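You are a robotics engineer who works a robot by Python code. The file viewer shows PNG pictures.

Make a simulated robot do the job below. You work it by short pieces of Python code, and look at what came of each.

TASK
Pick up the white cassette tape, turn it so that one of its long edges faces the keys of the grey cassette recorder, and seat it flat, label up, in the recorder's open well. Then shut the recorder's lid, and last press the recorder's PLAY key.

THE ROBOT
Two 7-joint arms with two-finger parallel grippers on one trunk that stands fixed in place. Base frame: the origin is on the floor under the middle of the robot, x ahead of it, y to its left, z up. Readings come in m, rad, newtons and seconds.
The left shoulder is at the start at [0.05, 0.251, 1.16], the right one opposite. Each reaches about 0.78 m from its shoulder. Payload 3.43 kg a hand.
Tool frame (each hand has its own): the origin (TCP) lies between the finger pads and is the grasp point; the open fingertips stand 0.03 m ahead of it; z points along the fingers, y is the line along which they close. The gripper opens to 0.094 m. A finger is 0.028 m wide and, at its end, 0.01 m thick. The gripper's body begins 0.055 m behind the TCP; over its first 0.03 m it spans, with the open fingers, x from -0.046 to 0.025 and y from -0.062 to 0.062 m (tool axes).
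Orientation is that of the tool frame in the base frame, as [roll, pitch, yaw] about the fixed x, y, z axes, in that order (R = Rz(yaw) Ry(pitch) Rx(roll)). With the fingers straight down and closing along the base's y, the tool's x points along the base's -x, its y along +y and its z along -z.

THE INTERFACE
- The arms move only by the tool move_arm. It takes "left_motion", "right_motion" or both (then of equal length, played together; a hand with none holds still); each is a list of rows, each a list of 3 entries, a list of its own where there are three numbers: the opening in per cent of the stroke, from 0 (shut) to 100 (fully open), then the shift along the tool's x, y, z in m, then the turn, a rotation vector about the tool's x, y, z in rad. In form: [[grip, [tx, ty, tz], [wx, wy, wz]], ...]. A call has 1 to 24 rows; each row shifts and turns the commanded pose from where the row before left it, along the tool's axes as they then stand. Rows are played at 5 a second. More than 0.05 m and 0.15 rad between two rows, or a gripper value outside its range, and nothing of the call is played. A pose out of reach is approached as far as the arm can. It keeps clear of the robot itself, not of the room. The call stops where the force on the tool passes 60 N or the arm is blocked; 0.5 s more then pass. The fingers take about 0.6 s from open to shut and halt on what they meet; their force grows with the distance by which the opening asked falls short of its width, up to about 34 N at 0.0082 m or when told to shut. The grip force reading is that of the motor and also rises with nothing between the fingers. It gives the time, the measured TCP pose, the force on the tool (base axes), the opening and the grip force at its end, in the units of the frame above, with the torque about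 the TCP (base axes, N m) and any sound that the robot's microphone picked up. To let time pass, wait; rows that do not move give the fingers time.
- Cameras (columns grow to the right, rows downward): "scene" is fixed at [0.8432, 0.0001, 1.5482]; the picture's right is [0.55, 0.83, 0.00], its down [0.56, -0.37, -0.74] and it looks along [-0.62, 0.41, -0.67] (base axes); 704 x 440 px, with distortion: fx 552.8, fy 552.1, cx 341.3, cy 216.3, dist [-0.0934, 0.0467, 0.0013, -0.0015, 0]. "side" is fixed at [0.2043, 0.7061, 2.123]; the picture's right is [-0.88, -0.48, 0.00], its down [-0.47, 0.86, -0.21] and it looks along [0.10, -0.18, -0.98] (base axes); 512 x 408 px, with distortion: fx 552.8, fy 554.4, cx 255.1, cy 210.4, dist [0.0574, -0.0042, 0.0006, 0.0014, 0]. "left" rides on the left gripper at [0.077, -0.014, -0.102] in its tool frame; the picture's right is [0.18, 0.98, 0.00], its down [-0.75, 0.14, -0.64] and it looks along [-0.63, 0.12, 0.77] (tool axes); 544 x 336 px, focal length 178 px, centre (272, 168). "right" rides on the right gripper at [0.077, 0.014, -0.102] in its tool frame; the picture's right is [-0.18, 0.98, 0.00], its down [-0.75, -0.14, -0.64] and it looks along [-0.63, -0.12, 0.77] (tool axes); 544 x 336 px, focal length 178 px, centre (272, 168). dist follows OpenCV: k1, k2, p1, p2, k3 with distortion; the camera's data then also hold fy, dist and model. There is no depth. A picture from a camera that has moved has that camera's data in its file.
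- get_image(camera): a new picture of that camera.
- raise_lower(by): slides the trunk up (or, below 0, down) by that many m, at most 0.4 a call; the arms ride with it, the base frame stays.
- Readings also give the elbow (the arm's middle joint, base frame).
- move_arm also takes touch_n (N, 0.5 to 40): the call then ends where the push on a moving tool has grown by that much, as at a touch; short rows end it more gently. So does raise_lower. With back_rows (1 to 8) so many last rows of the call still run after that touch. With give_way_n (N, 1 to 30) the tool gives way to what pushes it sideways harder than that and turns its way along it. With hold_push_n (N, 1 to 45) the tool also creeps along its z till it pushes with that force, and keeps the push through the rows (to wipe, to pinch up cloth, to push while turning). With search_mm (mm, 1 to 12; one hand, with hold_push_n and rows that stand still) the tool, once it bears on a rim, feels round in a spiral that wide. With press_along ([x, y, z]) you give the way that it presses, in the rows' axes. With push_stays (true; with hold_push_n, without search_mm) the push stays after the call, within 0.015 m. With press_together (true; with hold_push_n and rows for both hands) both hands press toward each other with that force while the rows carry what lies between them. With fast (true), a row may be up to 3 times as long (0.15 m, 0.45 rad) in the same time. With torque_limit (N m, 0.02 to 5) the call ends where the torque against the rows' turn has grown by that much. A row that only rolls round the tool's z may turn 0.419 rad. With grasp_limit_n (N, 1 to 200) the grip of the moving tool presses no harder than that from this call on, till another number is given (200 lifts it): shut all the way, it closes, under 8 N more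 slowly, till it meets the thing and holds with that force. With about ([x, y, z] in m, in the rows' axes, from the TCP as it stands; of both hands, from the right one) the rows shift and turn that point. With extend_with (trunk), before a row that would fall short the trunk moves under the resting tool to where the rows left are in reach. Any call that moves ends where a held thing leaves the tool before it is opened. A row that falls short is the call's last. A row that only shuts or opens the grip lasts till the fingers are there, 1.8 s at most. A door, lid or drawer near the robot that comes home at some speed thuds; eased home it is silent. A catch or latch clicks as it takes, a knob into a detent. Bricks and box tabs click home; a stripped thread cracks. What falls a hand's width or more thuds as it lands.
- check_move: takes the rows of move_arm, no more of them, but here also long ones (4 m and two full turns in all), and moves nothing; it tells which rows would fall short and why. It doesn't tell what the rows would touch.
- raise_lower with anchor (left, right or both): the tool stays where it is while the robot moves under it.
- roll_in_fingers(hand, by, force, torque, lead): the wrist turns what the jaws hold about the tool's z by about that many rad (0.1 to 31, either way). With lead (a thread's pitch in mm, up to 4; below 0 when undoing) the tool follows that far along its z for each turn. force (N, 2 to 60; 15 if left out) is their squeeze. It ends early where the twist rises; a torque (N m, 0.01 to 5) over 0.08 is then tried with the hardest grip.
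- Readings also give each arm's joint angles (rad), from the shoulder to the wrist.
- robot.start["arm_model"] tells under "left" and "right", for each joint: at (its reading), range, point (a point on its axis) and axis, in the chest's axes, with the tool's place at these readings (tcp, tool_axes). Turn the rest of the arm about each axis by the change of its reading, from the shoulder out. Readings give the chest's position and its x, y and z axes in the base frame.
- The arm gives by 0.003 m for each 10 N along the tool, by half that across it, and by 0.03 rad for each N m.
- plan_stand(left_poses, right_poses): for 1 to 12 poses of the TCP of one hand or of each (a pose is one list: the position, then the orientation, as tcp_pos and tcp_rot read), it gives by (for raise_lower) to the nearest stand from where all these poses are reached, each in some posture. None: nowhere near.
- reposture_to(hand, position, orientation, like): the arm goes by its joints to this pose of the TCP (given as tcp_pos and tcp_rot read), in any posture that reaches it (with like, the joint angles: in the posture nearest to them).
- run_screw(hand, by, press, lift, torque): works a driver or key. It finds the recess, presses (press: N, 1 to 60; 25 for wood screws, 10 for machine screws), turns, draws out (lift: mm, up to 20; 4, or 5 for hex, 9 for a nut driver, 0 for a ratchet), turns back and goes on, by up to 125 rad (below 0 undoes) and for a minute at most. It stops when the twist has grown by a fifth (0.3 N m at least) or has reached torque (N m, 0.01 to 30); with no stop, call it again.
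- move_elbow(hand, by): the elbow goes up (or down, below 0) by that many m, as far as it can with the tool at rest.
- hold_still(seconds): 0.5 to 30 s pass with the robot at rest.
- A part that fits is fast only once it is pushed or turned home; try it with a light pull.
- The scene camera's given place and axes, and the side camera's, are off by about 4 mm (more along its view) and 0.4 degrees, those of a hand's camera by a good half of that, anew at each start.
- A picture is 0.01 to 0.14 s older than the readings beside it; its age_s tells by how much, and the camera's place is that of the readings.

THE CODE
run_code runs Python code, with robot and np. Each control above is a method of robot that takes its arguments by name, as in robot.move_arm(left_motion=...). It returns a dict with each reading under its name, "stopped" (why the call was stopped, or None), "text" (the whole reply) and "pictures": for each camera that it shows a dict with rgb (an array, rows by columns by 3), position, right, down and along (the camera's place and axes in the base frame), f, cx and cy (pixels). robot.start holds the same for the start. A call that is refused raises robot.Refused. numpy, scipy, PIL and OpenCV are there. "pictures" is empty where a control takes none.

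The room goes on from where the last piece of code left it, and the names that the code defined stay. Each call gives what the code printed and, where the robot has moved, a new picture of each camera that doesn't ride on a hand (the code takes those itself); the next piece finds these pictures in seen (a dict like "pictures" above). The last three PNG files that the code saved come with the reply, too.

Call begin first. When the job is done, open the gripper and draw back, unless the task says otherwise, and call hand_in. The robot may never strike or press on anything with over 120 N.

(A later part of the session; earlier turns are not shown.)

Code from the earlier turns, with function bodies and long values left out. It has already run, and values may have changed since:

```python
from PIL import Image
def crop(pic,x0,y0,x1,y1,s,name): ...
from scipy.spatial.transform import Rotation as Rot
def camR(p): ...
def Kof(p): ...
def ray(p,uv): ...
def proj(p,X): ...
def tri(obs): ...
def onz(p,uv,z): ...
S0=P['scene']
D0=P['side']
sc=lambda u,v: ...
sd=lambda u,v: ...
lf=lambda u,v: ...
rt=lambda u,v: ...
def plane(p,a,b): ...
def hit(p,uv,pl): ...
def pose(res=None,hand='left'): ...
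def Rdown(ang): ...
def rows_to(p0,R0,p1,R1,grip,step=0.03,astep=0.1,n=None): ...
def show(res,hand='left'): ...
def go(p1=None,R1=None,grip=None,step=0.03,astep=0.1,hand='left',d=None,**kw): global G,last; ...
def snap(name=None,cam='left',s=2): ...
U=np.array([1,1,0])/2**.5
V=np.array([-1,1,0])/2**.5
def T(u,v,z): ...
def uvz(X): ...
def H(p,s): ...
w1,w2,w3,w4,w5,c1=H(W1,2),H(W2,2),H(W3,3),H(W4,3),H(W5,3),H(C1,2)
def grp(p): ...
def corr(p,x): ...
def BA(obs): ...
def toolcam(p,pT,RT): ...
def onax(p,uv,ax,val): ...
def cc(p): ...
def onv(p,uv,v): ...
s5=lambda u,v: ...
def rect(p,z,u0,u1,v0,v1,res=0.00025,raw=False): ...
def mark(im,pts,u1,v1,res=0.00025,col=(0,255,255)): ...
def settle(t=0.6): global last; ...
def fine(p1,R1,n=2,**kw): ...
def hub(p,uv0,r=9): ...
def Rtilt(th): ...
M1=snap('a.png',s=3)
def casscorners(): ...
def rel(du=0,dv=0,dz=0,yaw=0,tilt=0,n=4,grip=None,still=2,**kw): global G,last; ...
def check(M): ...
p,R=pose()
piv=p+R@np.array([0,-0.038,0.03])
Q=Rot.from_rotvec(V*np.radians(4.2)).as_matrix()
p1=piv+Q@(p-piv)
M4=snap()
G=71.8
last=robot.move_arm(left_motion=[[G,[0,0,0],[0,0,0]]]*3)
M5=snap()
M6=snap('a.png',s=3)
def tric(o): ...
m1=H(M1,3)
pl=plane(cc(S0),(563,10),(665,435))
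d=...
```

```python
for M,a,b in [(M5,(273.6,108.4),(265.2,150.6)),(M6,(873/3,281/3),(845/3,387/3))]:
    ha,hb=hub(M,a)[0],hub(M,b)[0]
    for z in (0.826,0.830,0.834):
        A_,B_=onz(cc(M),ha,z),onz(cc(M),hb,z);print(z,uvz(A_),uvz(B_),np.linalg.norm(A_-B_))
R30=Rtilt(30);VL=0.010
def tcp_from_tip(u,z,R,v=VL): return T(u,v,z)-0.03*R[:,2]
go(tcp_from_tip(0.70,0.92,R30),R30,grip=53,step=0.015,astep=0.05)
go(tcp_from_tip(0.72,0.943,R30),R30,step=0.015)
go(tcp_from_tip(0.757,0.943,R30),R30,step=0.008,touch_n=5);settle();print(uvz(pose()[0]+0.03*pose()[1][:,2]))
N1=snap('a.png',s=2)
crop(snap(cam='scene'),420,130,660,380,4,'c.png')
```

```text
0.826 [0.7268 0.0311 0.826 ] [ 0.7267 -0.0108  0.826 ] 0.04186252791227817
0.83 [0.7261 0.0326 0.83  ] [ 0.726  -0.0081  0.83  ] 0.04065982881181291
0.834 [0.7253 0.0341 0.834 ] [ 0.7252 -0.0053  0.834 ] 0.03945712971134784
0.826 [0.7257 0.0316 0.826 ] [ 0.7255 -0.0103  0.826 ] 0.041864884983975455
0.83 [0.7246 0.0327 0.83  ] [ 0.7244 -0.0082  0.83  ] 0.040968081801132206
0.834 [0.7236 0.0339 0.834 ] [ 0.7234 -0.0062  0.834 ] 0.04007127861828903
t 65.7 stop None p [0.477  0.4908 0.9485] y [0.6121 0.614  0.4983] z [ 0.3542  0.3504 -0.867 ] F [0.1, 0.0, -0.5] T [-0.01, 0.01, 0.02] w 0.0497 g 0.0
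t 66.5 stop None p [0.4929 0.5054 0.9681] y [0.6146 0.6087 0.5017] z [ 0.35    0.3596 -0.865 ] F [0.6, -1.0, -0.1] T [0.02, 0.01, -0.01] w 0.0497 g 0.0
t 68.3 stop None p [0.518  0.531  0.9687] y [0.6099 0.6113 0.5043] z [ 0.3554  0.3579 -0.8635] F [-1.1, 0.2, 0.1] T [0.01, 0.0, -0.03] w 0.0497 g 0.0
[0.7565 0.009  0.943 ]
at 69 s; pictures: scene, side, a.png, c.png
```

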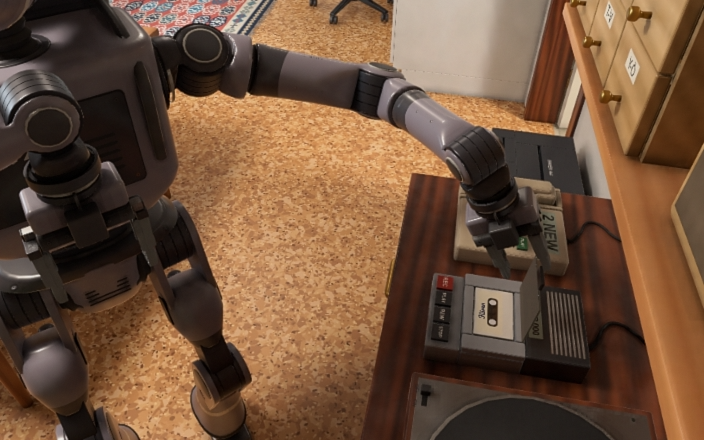

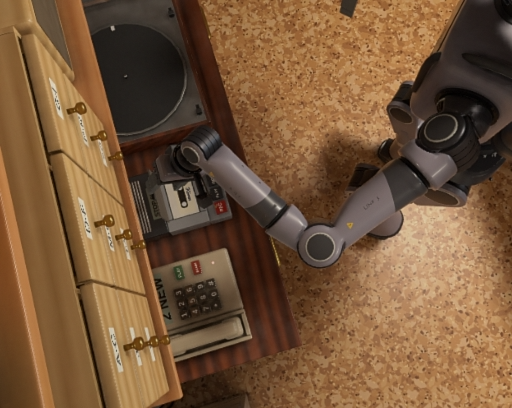

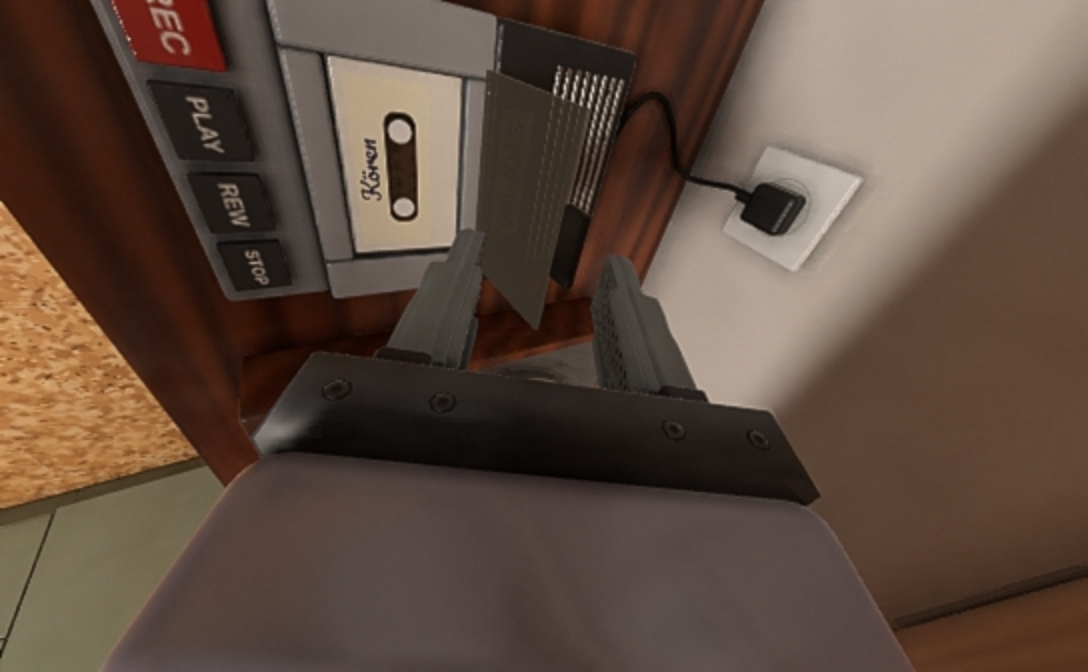

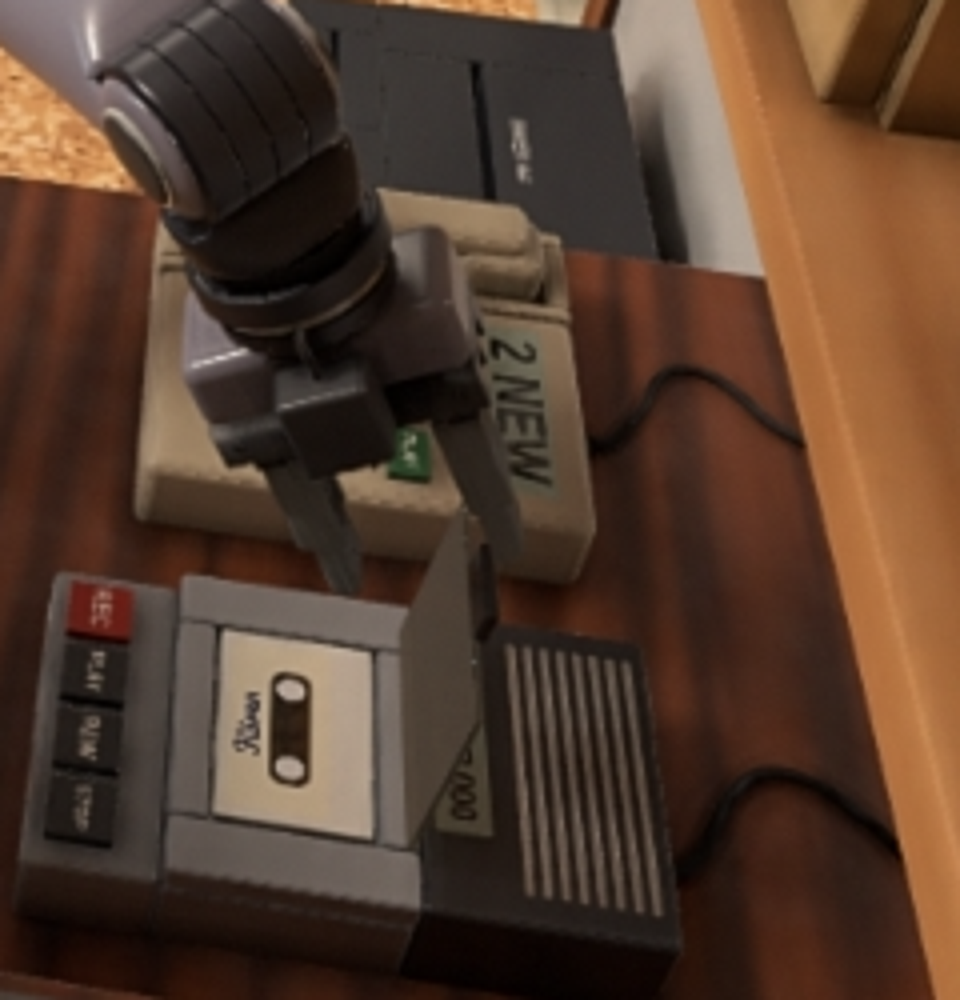

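```python
def tip(): p,R=pose();return uvz(p+0.03*R[:,2])
HG=np.array([0.773,0.836])
def lidpt(phi,r,off):
    f=np.radians(phi);return HG+r*np.array([-np.cos(f),np.sin(f)])+off*np.array([np.sin(f),np.cos(f)])
y2=np.array([np.cos(np.radians(30)),0.5]);z2=np.array([0.5,-np.cos(np.radians(30))])
go(tcp_from_tip(0.779,0.908,R30),R30,step=0.004,touch_n=3)
print(tip())
g=0.028
tm=lidpt(95.5,0.096,0.006)+0.016*z2-(g/2-0.002)*y2;print(tm)
go(tcp_from_tip(*tm,R30),R30,grip=g/0.094*100,step=0.002,touch_n=3);settle()
N2=snap('a.png',s=2)
for phi in (88,80,72):
    tm=lidpt(phi,0.096,0.006)+0.016*z2-(g/2)*y2
    go(tcp_from_tip(*tm,R30),R30,step=0.003,touch_n=4);print(phi,tip())
    if last['stopped']: break
settle();show(last)
N3=snap('b.png',s=2)
crop(snap(cam='scene'),420,180,620,380,5,'c.png')
```

```text
t 71.6 stop None p [0.5345 0.5484 0.9346] y [0.6105 0.6114 0.5035] z [ 0.3557  0.3563 -0.864 ] F [0.4, 0.2, -0.5] T [0.04, 0.0, -0.02] w 0.0497 g 0.0
[0.7808 0.0098 0.9087]
[0.7858 0.9111]
t 72.7 stop None p [0.5368 0.5527 0.9377] y [0.612  0.612  0.5009] z [ 0.3558  0.3525 -0.8655] F [0.1, 0.5, 0.6] T [0.0, -0.02, -0.01] w 0.0397 g 0.5
t 74.8 stop None p [0.5277 0.5412 0.9357] y [0.6094 0.6097 0.5069] z [ 0.3575  0.3593 -0.862 ] F [-0.6, 0.5, 0.0] T [-0.02, 0.03, 0.03] w 0.0276 g 0.4
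88 [0.771  0.0096 0.9098]
t 76.2 stop None p [0.5175 0.5342 0.9385] y [0.6111 0.613  0.5009] z [ 0.3561  0.3523 -0.8655] F [0.6, -0.7, -0.6] T [0.03, 0.0, 0.01] w 0.0276 g 0.0
80 [0.7587 0.0117 0.9125]
t 77.6 stop None p [0.5103 0.5222 0.9338] y [0.6111 0.613  0.5009] z [ 0.3561  0.3523 -0.8655] F [0.4, 0.3, 0.8] T [0.02, -0.01, -0.05] w 0.0276 g 0.1
72 [0.7451 0.0083 0.9078]
t 78.2 stop None p [0.5103 0.5223 0.9337] y [0.6111 0.613  0.5009] z [ 0.3561  0.3523 -0.8655] F [-0.8, 0.3, -0.2] T [0.0, 0.01, -0.01] w 0.0272 g 0.1
at 78 s; pictures: scene, side, a.png, b.png, c.png
```

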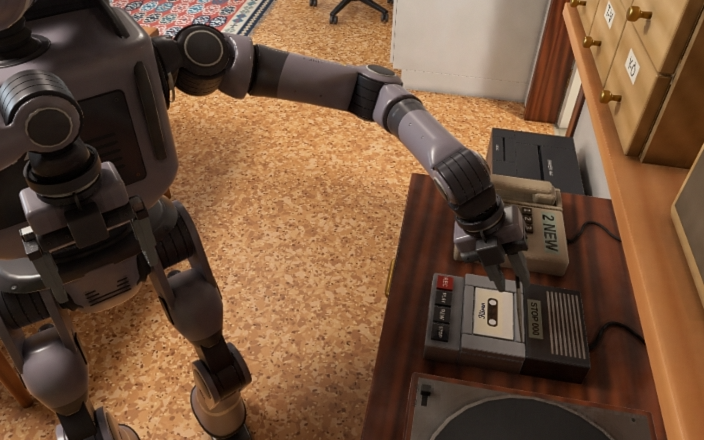

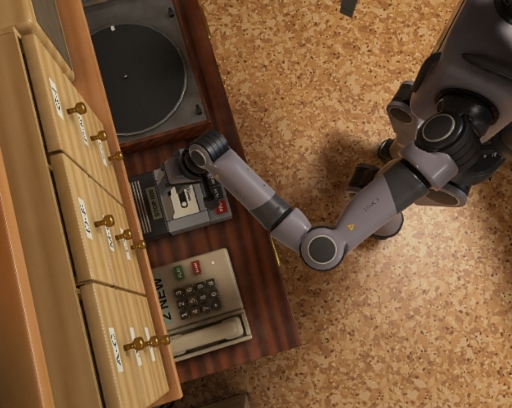

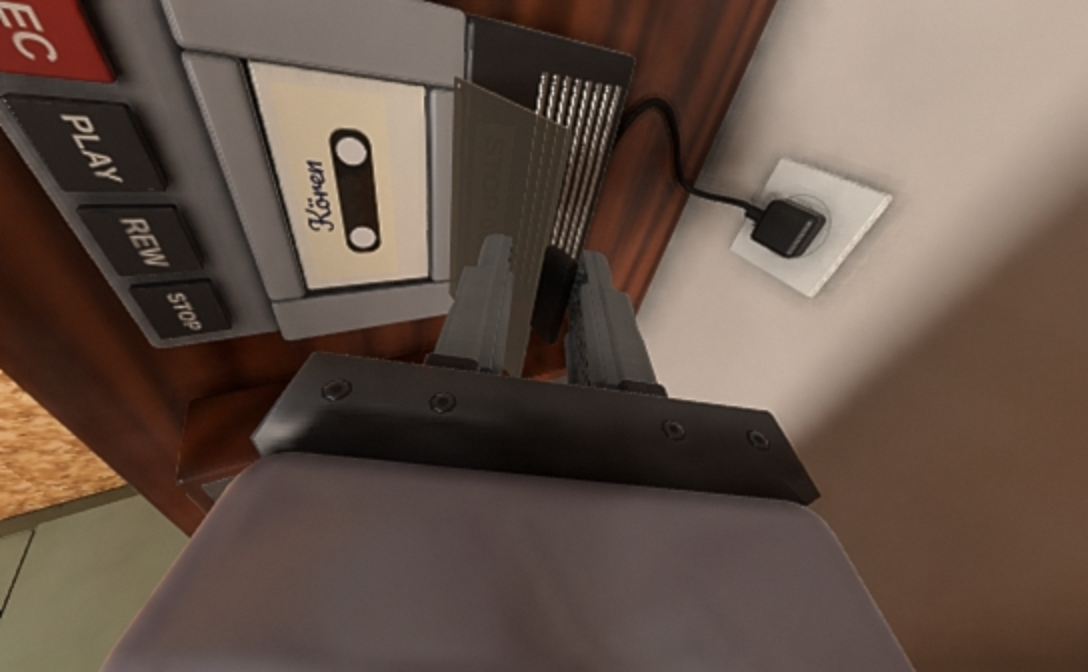

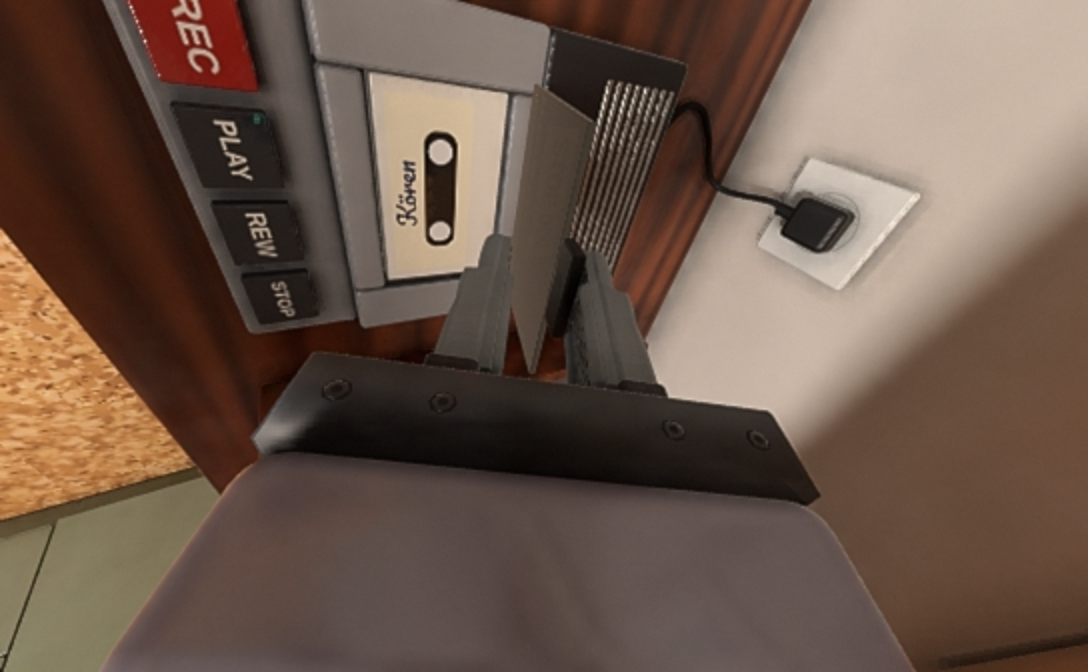

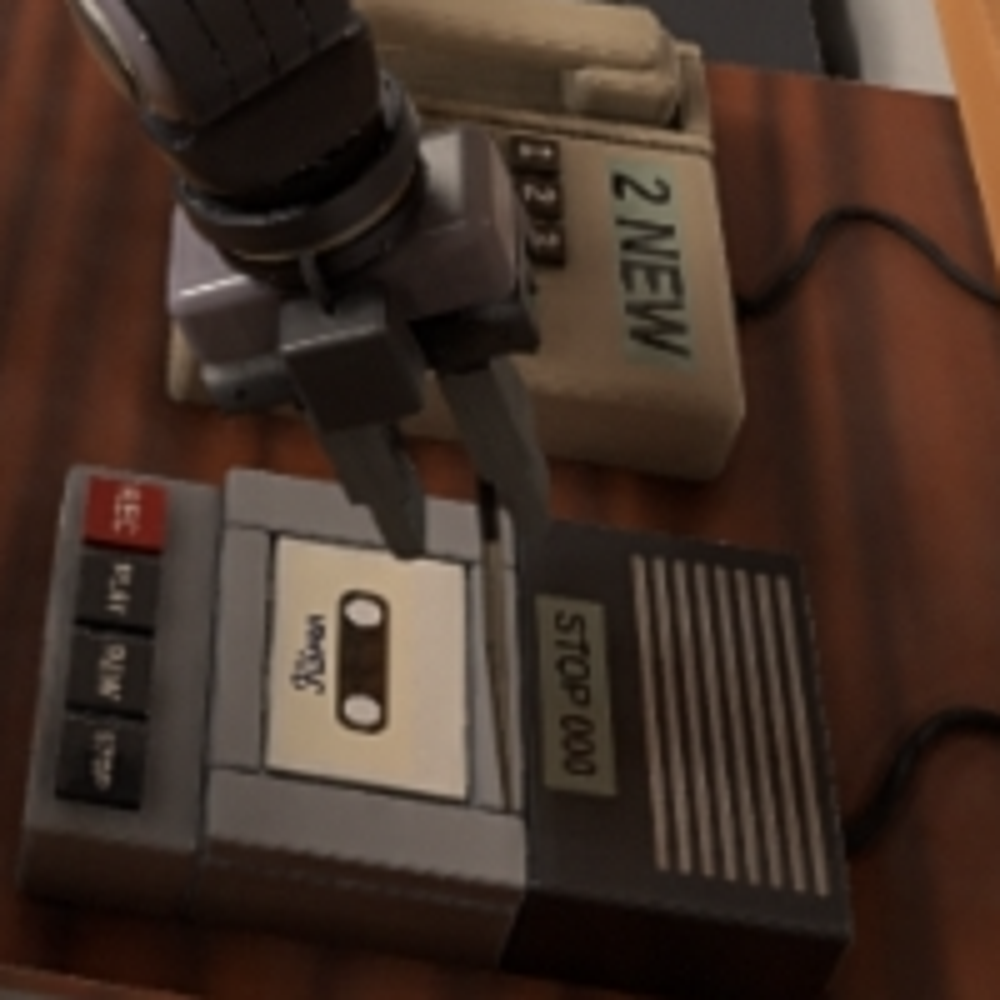

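```python
def path(points,grip,**kw):
    # points: list of (pos,R); one row each
    global last,G
    G=grip;p,R=pose();rows=[]
    for p1,R1 in points:
        rows+=rows_to(p,R,p1,R1,G,n=1);p,R=p1,R1
    last=robot.move_arm(left_motion=rows,**kw);show(last);print('tip',tip())
def lidpose(phi,th,r=0.079,off=0.004):
    t=np.radians(th);F=lidpt(phi,r,off);tm=F-(g/2)*np.array([np.cos(t),np.sin(t)]);R=Rtilt(th)
    return tcp_from_tip(*tm,R),R
pts_=[lidpose(ph,np.interp(ph,[35,60],[20,30]),off=np.interp(ph,[55,72],[0.005,0.009])) for ph in np.linspace(70,35,15)]
path(pts_,G,touch_n=4);settle();show(last)
N4=snap('a.png',s=2)
crop(snap(cam='scene'),420,180,620,380,5,'c.png')
```

```text
t 81.5 stop None p [0.4797 0.4935 0.9096] y [0.6657 0.6654 0.3378] z [ 0.2389  0.2388 -0.9412] F [0.8, -0.7, 1.1] T [0.02, -0.01, -0.02] w 0.0276 g 0.0
tip [0.6983 0.0098 0.8814]
t 82.1 stop None p [0.4797 0.4936 0.9099] y [0.6657 0.6654 0.3378] z [ 0.2389  0.2388 -0.9412] F [0.4, 1.0, 0.2] T [0.02, 0.0, 0.03] w 0.0273 g 0.1
at 82 s; pictures: scene, side, a.png, c.png
```

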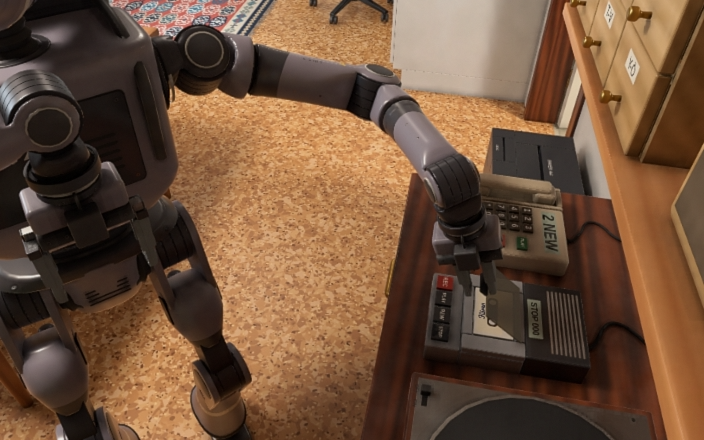

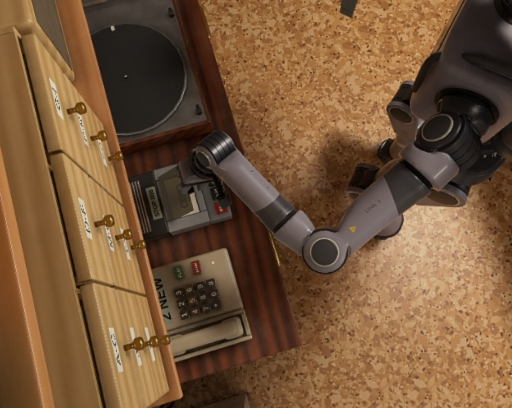

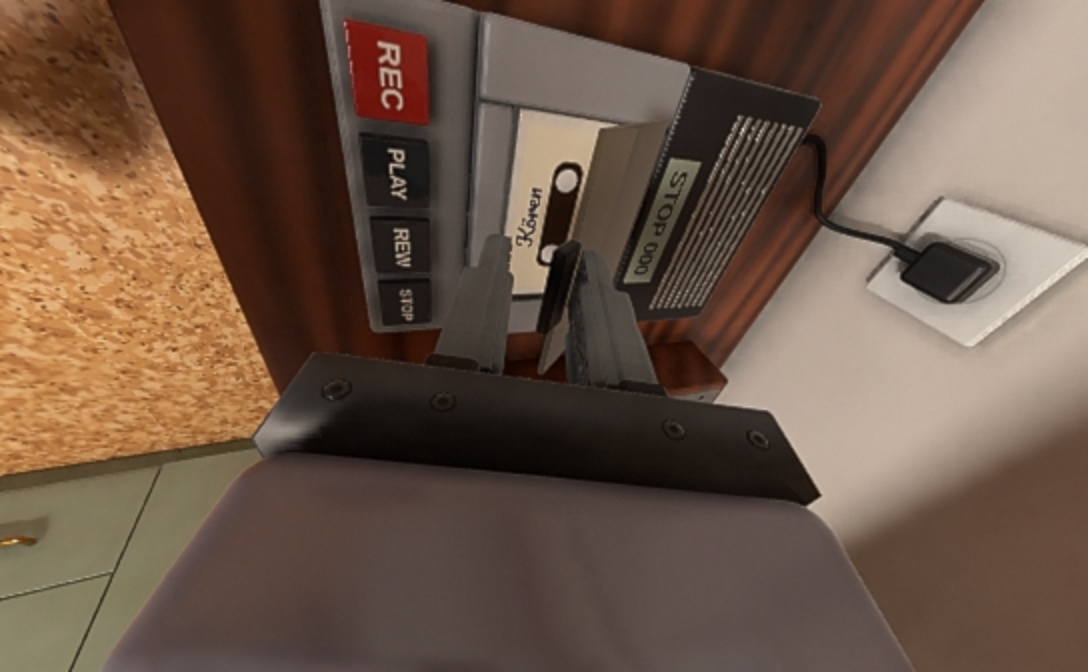

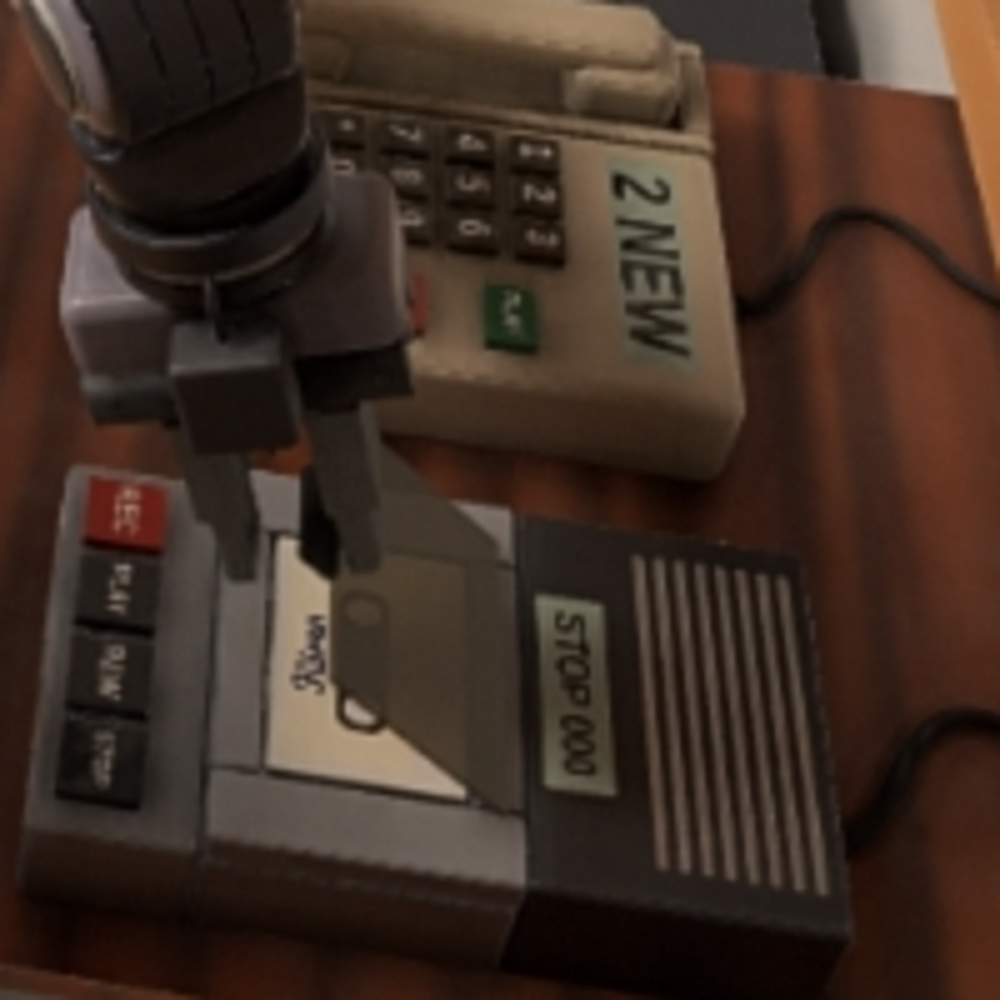

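```python
pts_=[lidpose(ph,np.interp(ph,[10,35],[0,20]),r=0.078,off=0.005) for ph in np.linspace(33,6,14)]
path(pts_,G,touch_n=4);settle();show(last)
N5=snap('a.png',s=2)
crop(snap(cam='scene'),420,180,620,380,5,'c.png')
```

```text
t 85.3 stop None p [0.4739 0.4886 0.8781] y [0.7087 0.7055 0.0016] z [-0.0045  0.0068 -1.    ] F [-0.6, 0.7, -0.2] T [0.02, -0.02, -0.02] w 0.0273 g 0.1
tip [0.6806 0.0106 0.8481]
t 85.9 stop None p [0.4739 0.4885 0.8782] y [0.7087 0.7055 0.0036] z [-0.0031  0.0082 -1.    ] F [1.0, 0.4, 0.2] T [-0.02, 0.03, 0.0] w 0.0273 g 0.2
at 86 s; pictures: scene, side, a.png, c.png
```

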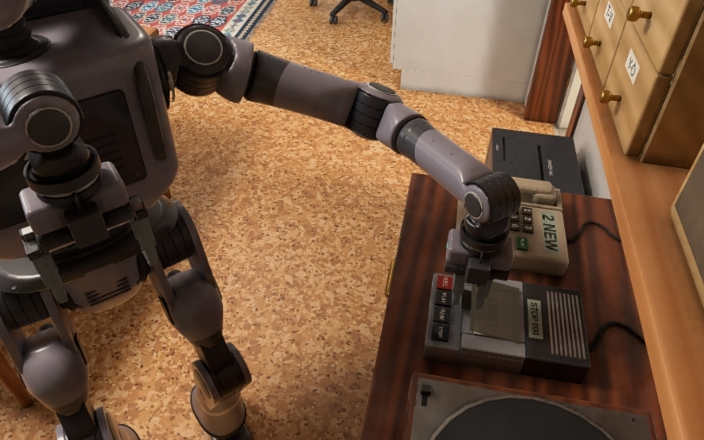

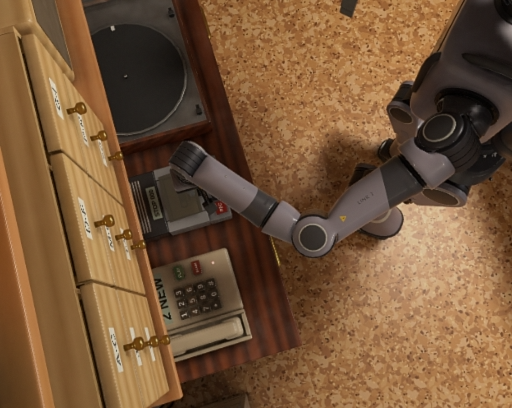

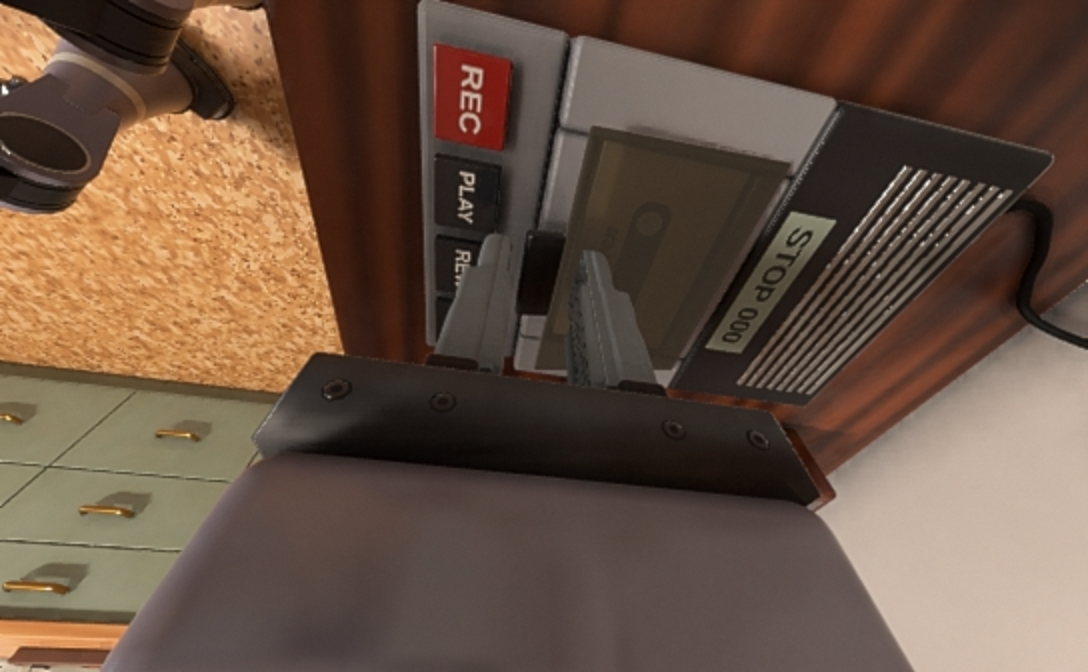

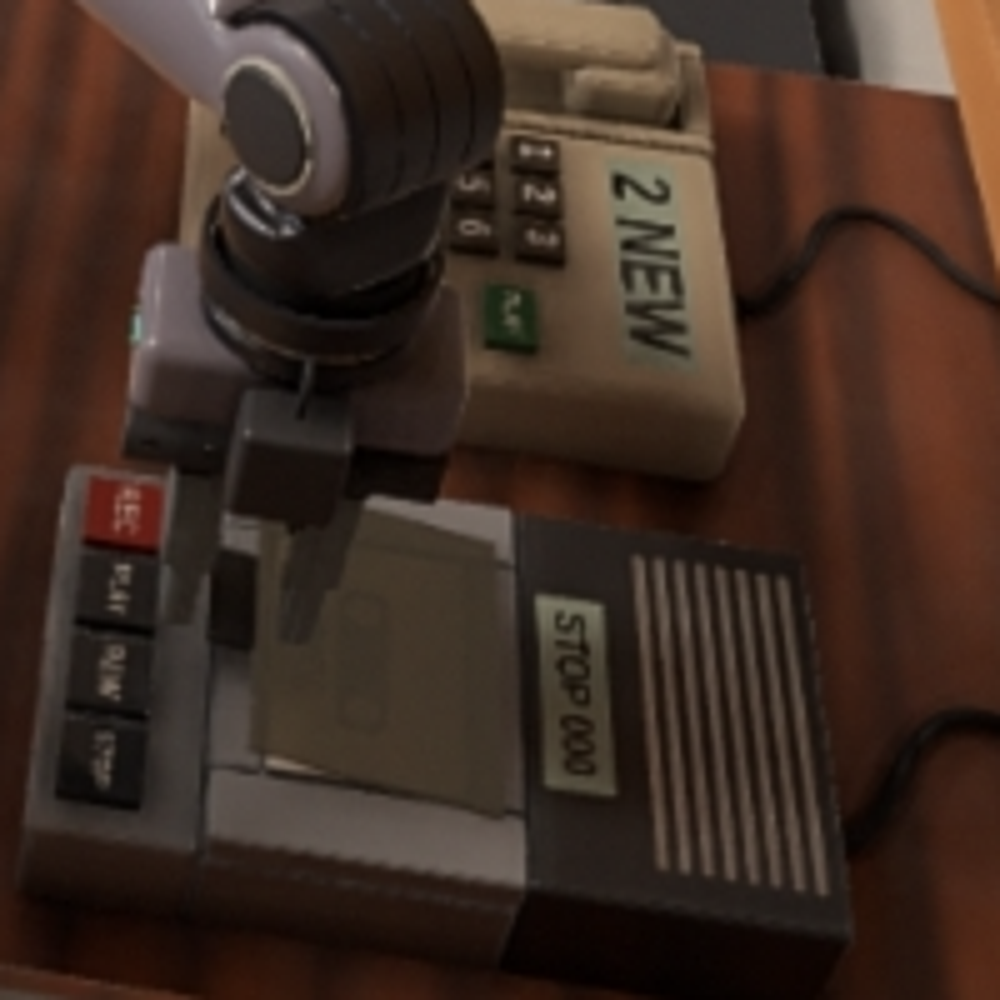

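```python
rel(du=0.001,dz=-0.017,n=17,still=0,touch_n=5);print(last['text']);print(tip())
settle();show(last)
N6=snap('a.png',s=2)
crop(snap(cam='scene'),420,180,620,380,5,'c.png')
```

```text
t 90.1 stop stopped in row 17 (left hand): the force on the tool changed by as much as was asked; the commanded pose now lies on the row's line, as far along as the tool got p [0.4755 0.4892 0.8641] y [0.7087 0.7055 0.0036] z [-0.0031  0.0082 -1.    ] F [-0.2, -0.5, 1.7] T [0.0, -0.01, -0.02] w 0.0273 g 0.1
uvz [0.6821 0.0097 0.8641]
clock: 90.1
left_tcp_pos: [0.4755, 0.4892, 0.8641]
left_tcp_rot: [3.138, -0.008, 2.354]
left_ft_force: [-0.2, -0.5, 1.7]
left_torque: [0.0, -0.01, -0.02]
left_gripper_width: 0.0273
left_grasp_force: 0.1
left_joint angles: [0.817, 0.99, -0.723, 1.244, 1.143, -1.614, -0.712]
left_elbow: [0.1862, 0.4938, 1.0501]
right_tcp_pos: [0.3398, 0.0038, 1.1054]
right_tcp_rot: [-3.14, 0.001, -3.142]
right_ft_force: [-0.8, 1.3, 0.4]
right_torque: [0.0, -0.01, 0.01]
right_gripper_width: 0.094
right_grasp_force: 0.1
right_joint angles: [1.866, 0.164, -1.421, 1.728, -1.248, 1.714, -1.532]
right_elbow: [0.3314, -0.2815, 1.2492]
left joints allow a turn about the tool's z of: [2.269, -4.712]
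trunk travel left (down, up): [-0.375, 0.057]
chest position: [0.0001, 0.0005, 1.1595]
chest axes: [[1.0, 0.0, 0.0001], [0.0, 1.0, 0.0001], [-0.0001, -0.0001, 1.0]]
stopped in row 17 (left hand): the force on the tool changed by as much as was asked; the commanded pose now lies on the row's line, as far along as the tool got
[0.6823 0.0099 0.8341]
t 90.7 stop None p [0.4755 0.4892 0.8642] y [0.7087 0.7055 0.0036] z [-0.0031  0.0082 -1.    ] F [-0.9, -0.2, 0.5] T [-0.01, 0.0, 0.03] w 0.0273 g 0.1
at 91 s; pictures: scene, side, a.png, c.png
```

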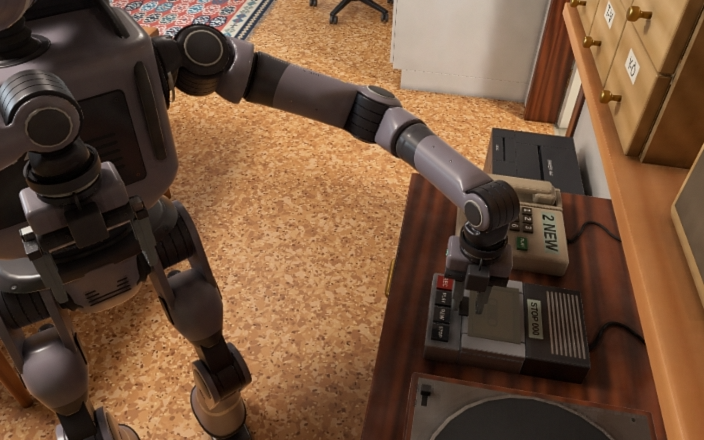

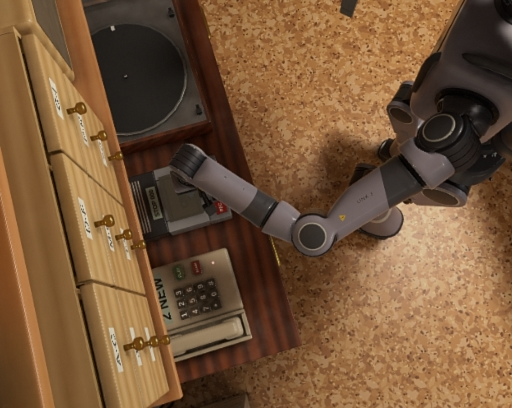

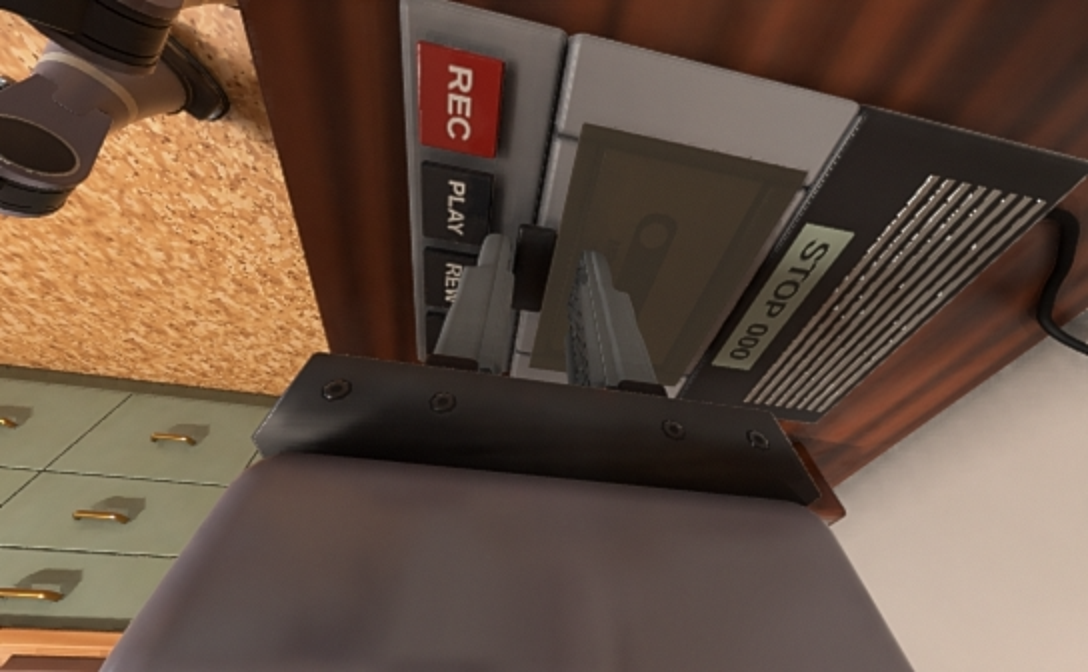

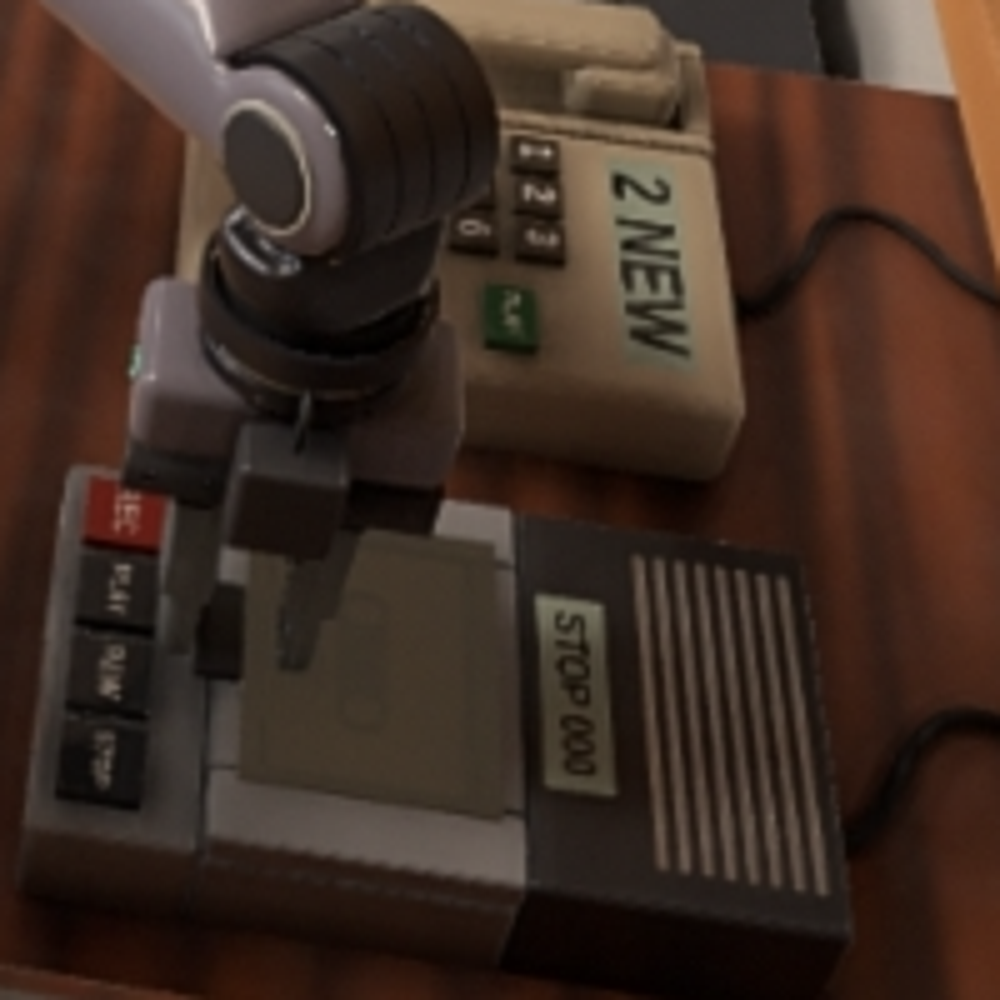

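```python
rel(dz=0.015,n=8);settle(1.0)
N7=snap('a.png',s=2)
Sx=snap(cam='scene');crop(Sx,420,250,570,380,7,'c.png')
```

```text
t 92.7 stop None p [0.4736 0.4902 0.8795] y [0.7087 0.7055 0.0036] z [-0.0031  0.0082 -1.    ] F [0.1, 0.8, 0.3] T [-0.01, -0.03, -0.03] w 0.0273 g 0.1
uvz [0.6815 0.0117 0.8795]
at 94 s; pictures: scene, side, a.png, c.png
```

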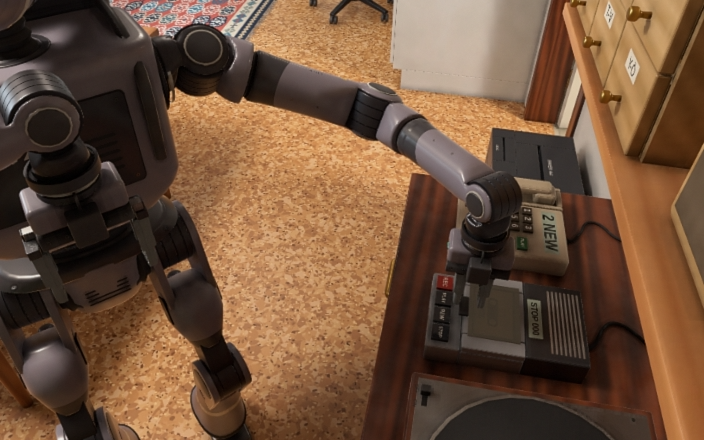

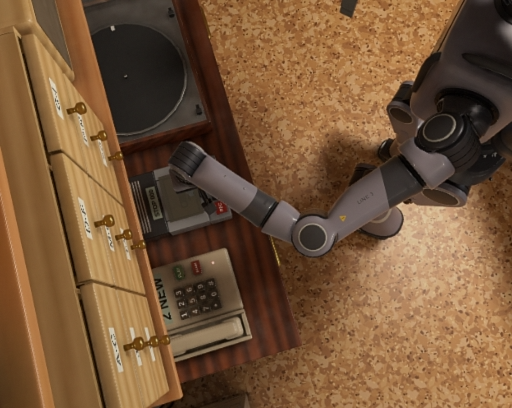

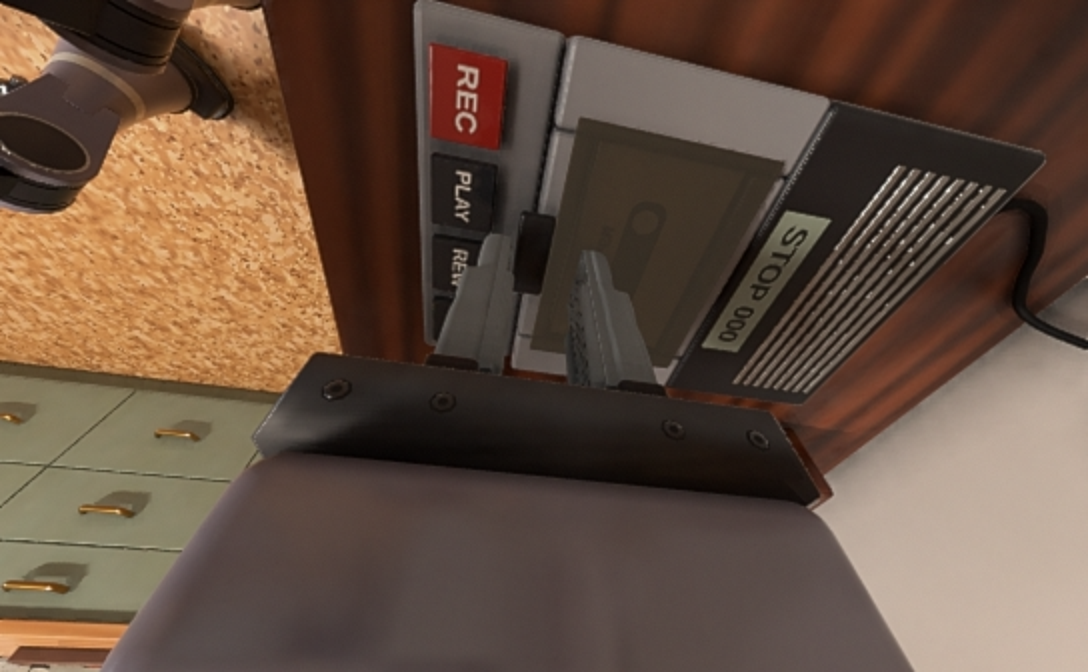

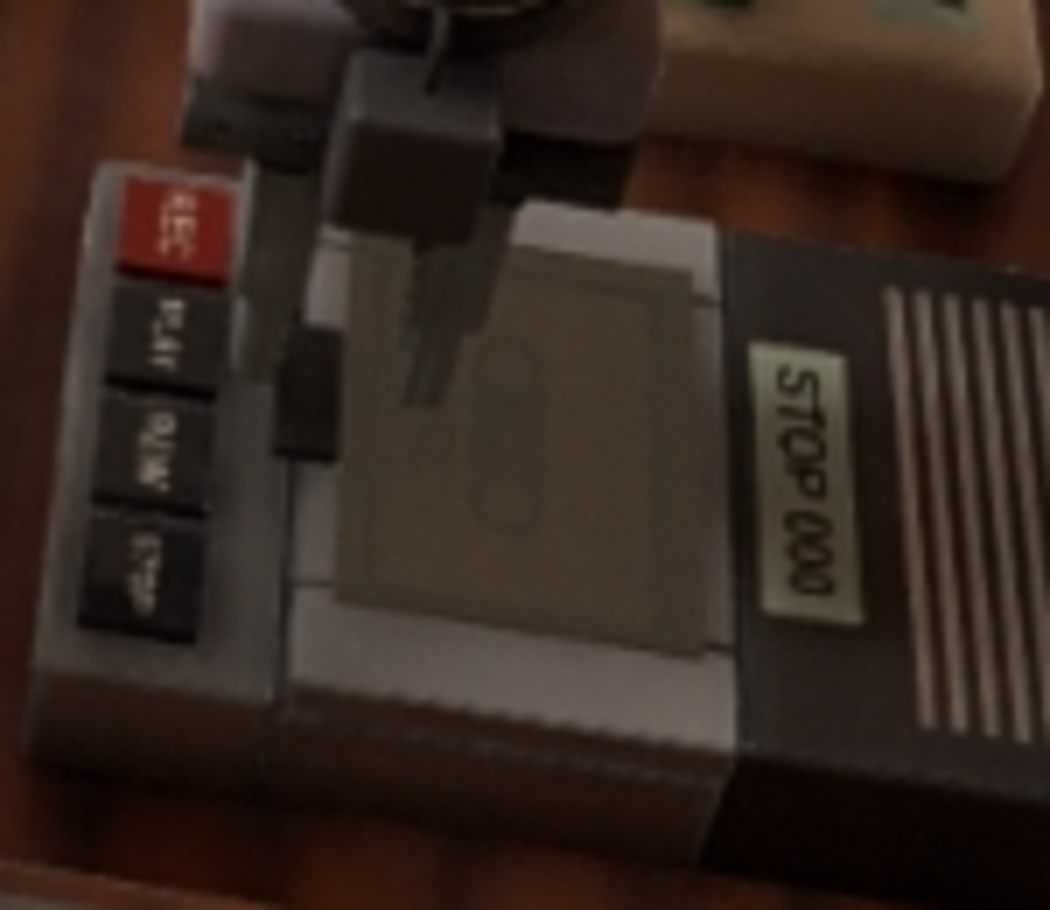

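```python
s7=lambda u,v:(420+u/7,250+v/7)
print(onv(Sx,s7(335,600),-0.0477),onv(Sx,s7(705,660),-0.0477))
n7=H(N7,2);print(tric([n7(580,118),(Sx,np.array(s7(352,232)))]),tric([n7(785,159),(Sx,np.array(s7(692,268)))]))
rel(dz=0.012,n=2,still=0)
last=robot.move_arm(left_motion=[[0,[0,0,0],[0,0,0]]],grasp_limit_n=15);G=0
go(T(0.647,0.028,0.885),Rdown(45),step=0.01);settle();print(tip())
Q1=snap('a.png',s=3)
im=rect(Q1,0.826,0.61,0.70,-0.07,0.10,res=0.0002);t=tip();mark(im,[t[:2]],0.70,0.10,0.0002);Image.fromarray(im).save('b.png')
```

```text
[ 0.6888 -0.0477  0.8304] [ 0.7713 -0.0477  0.8307]
(array([0.6881, 0.0651, 0.8294]), array([0.4, 0.2])) (array([0.7696, 0.0672, 0.8326]), array([0.9, 0.3]))
t 94.5 stop None p [0.4749 0.4897 0.891 ] y [0.7087 0.7055 0.0016] z [-0.0024  0.0047 -1.    ] F [0.4, 0.2, 0.3] T [0.0, 0.0, 0.03] w 0.0273 g 0.1
uvz [0.6821 0.0105 0.891 ]
t 97.2 stop None p [0.4367 0.4762 0.8862] y [ 0.7079  0.7063 -0.0006] z [-0.0032  0.0024 -1.    ] F [0.6, -0.1, 0.2] T [-0.02, -0.04, -0.03] w 0.0003 g 0.3
[0.6456 0.0279 0.8561]
at 98 s; pictures: scene, side, a.png, b.png
```

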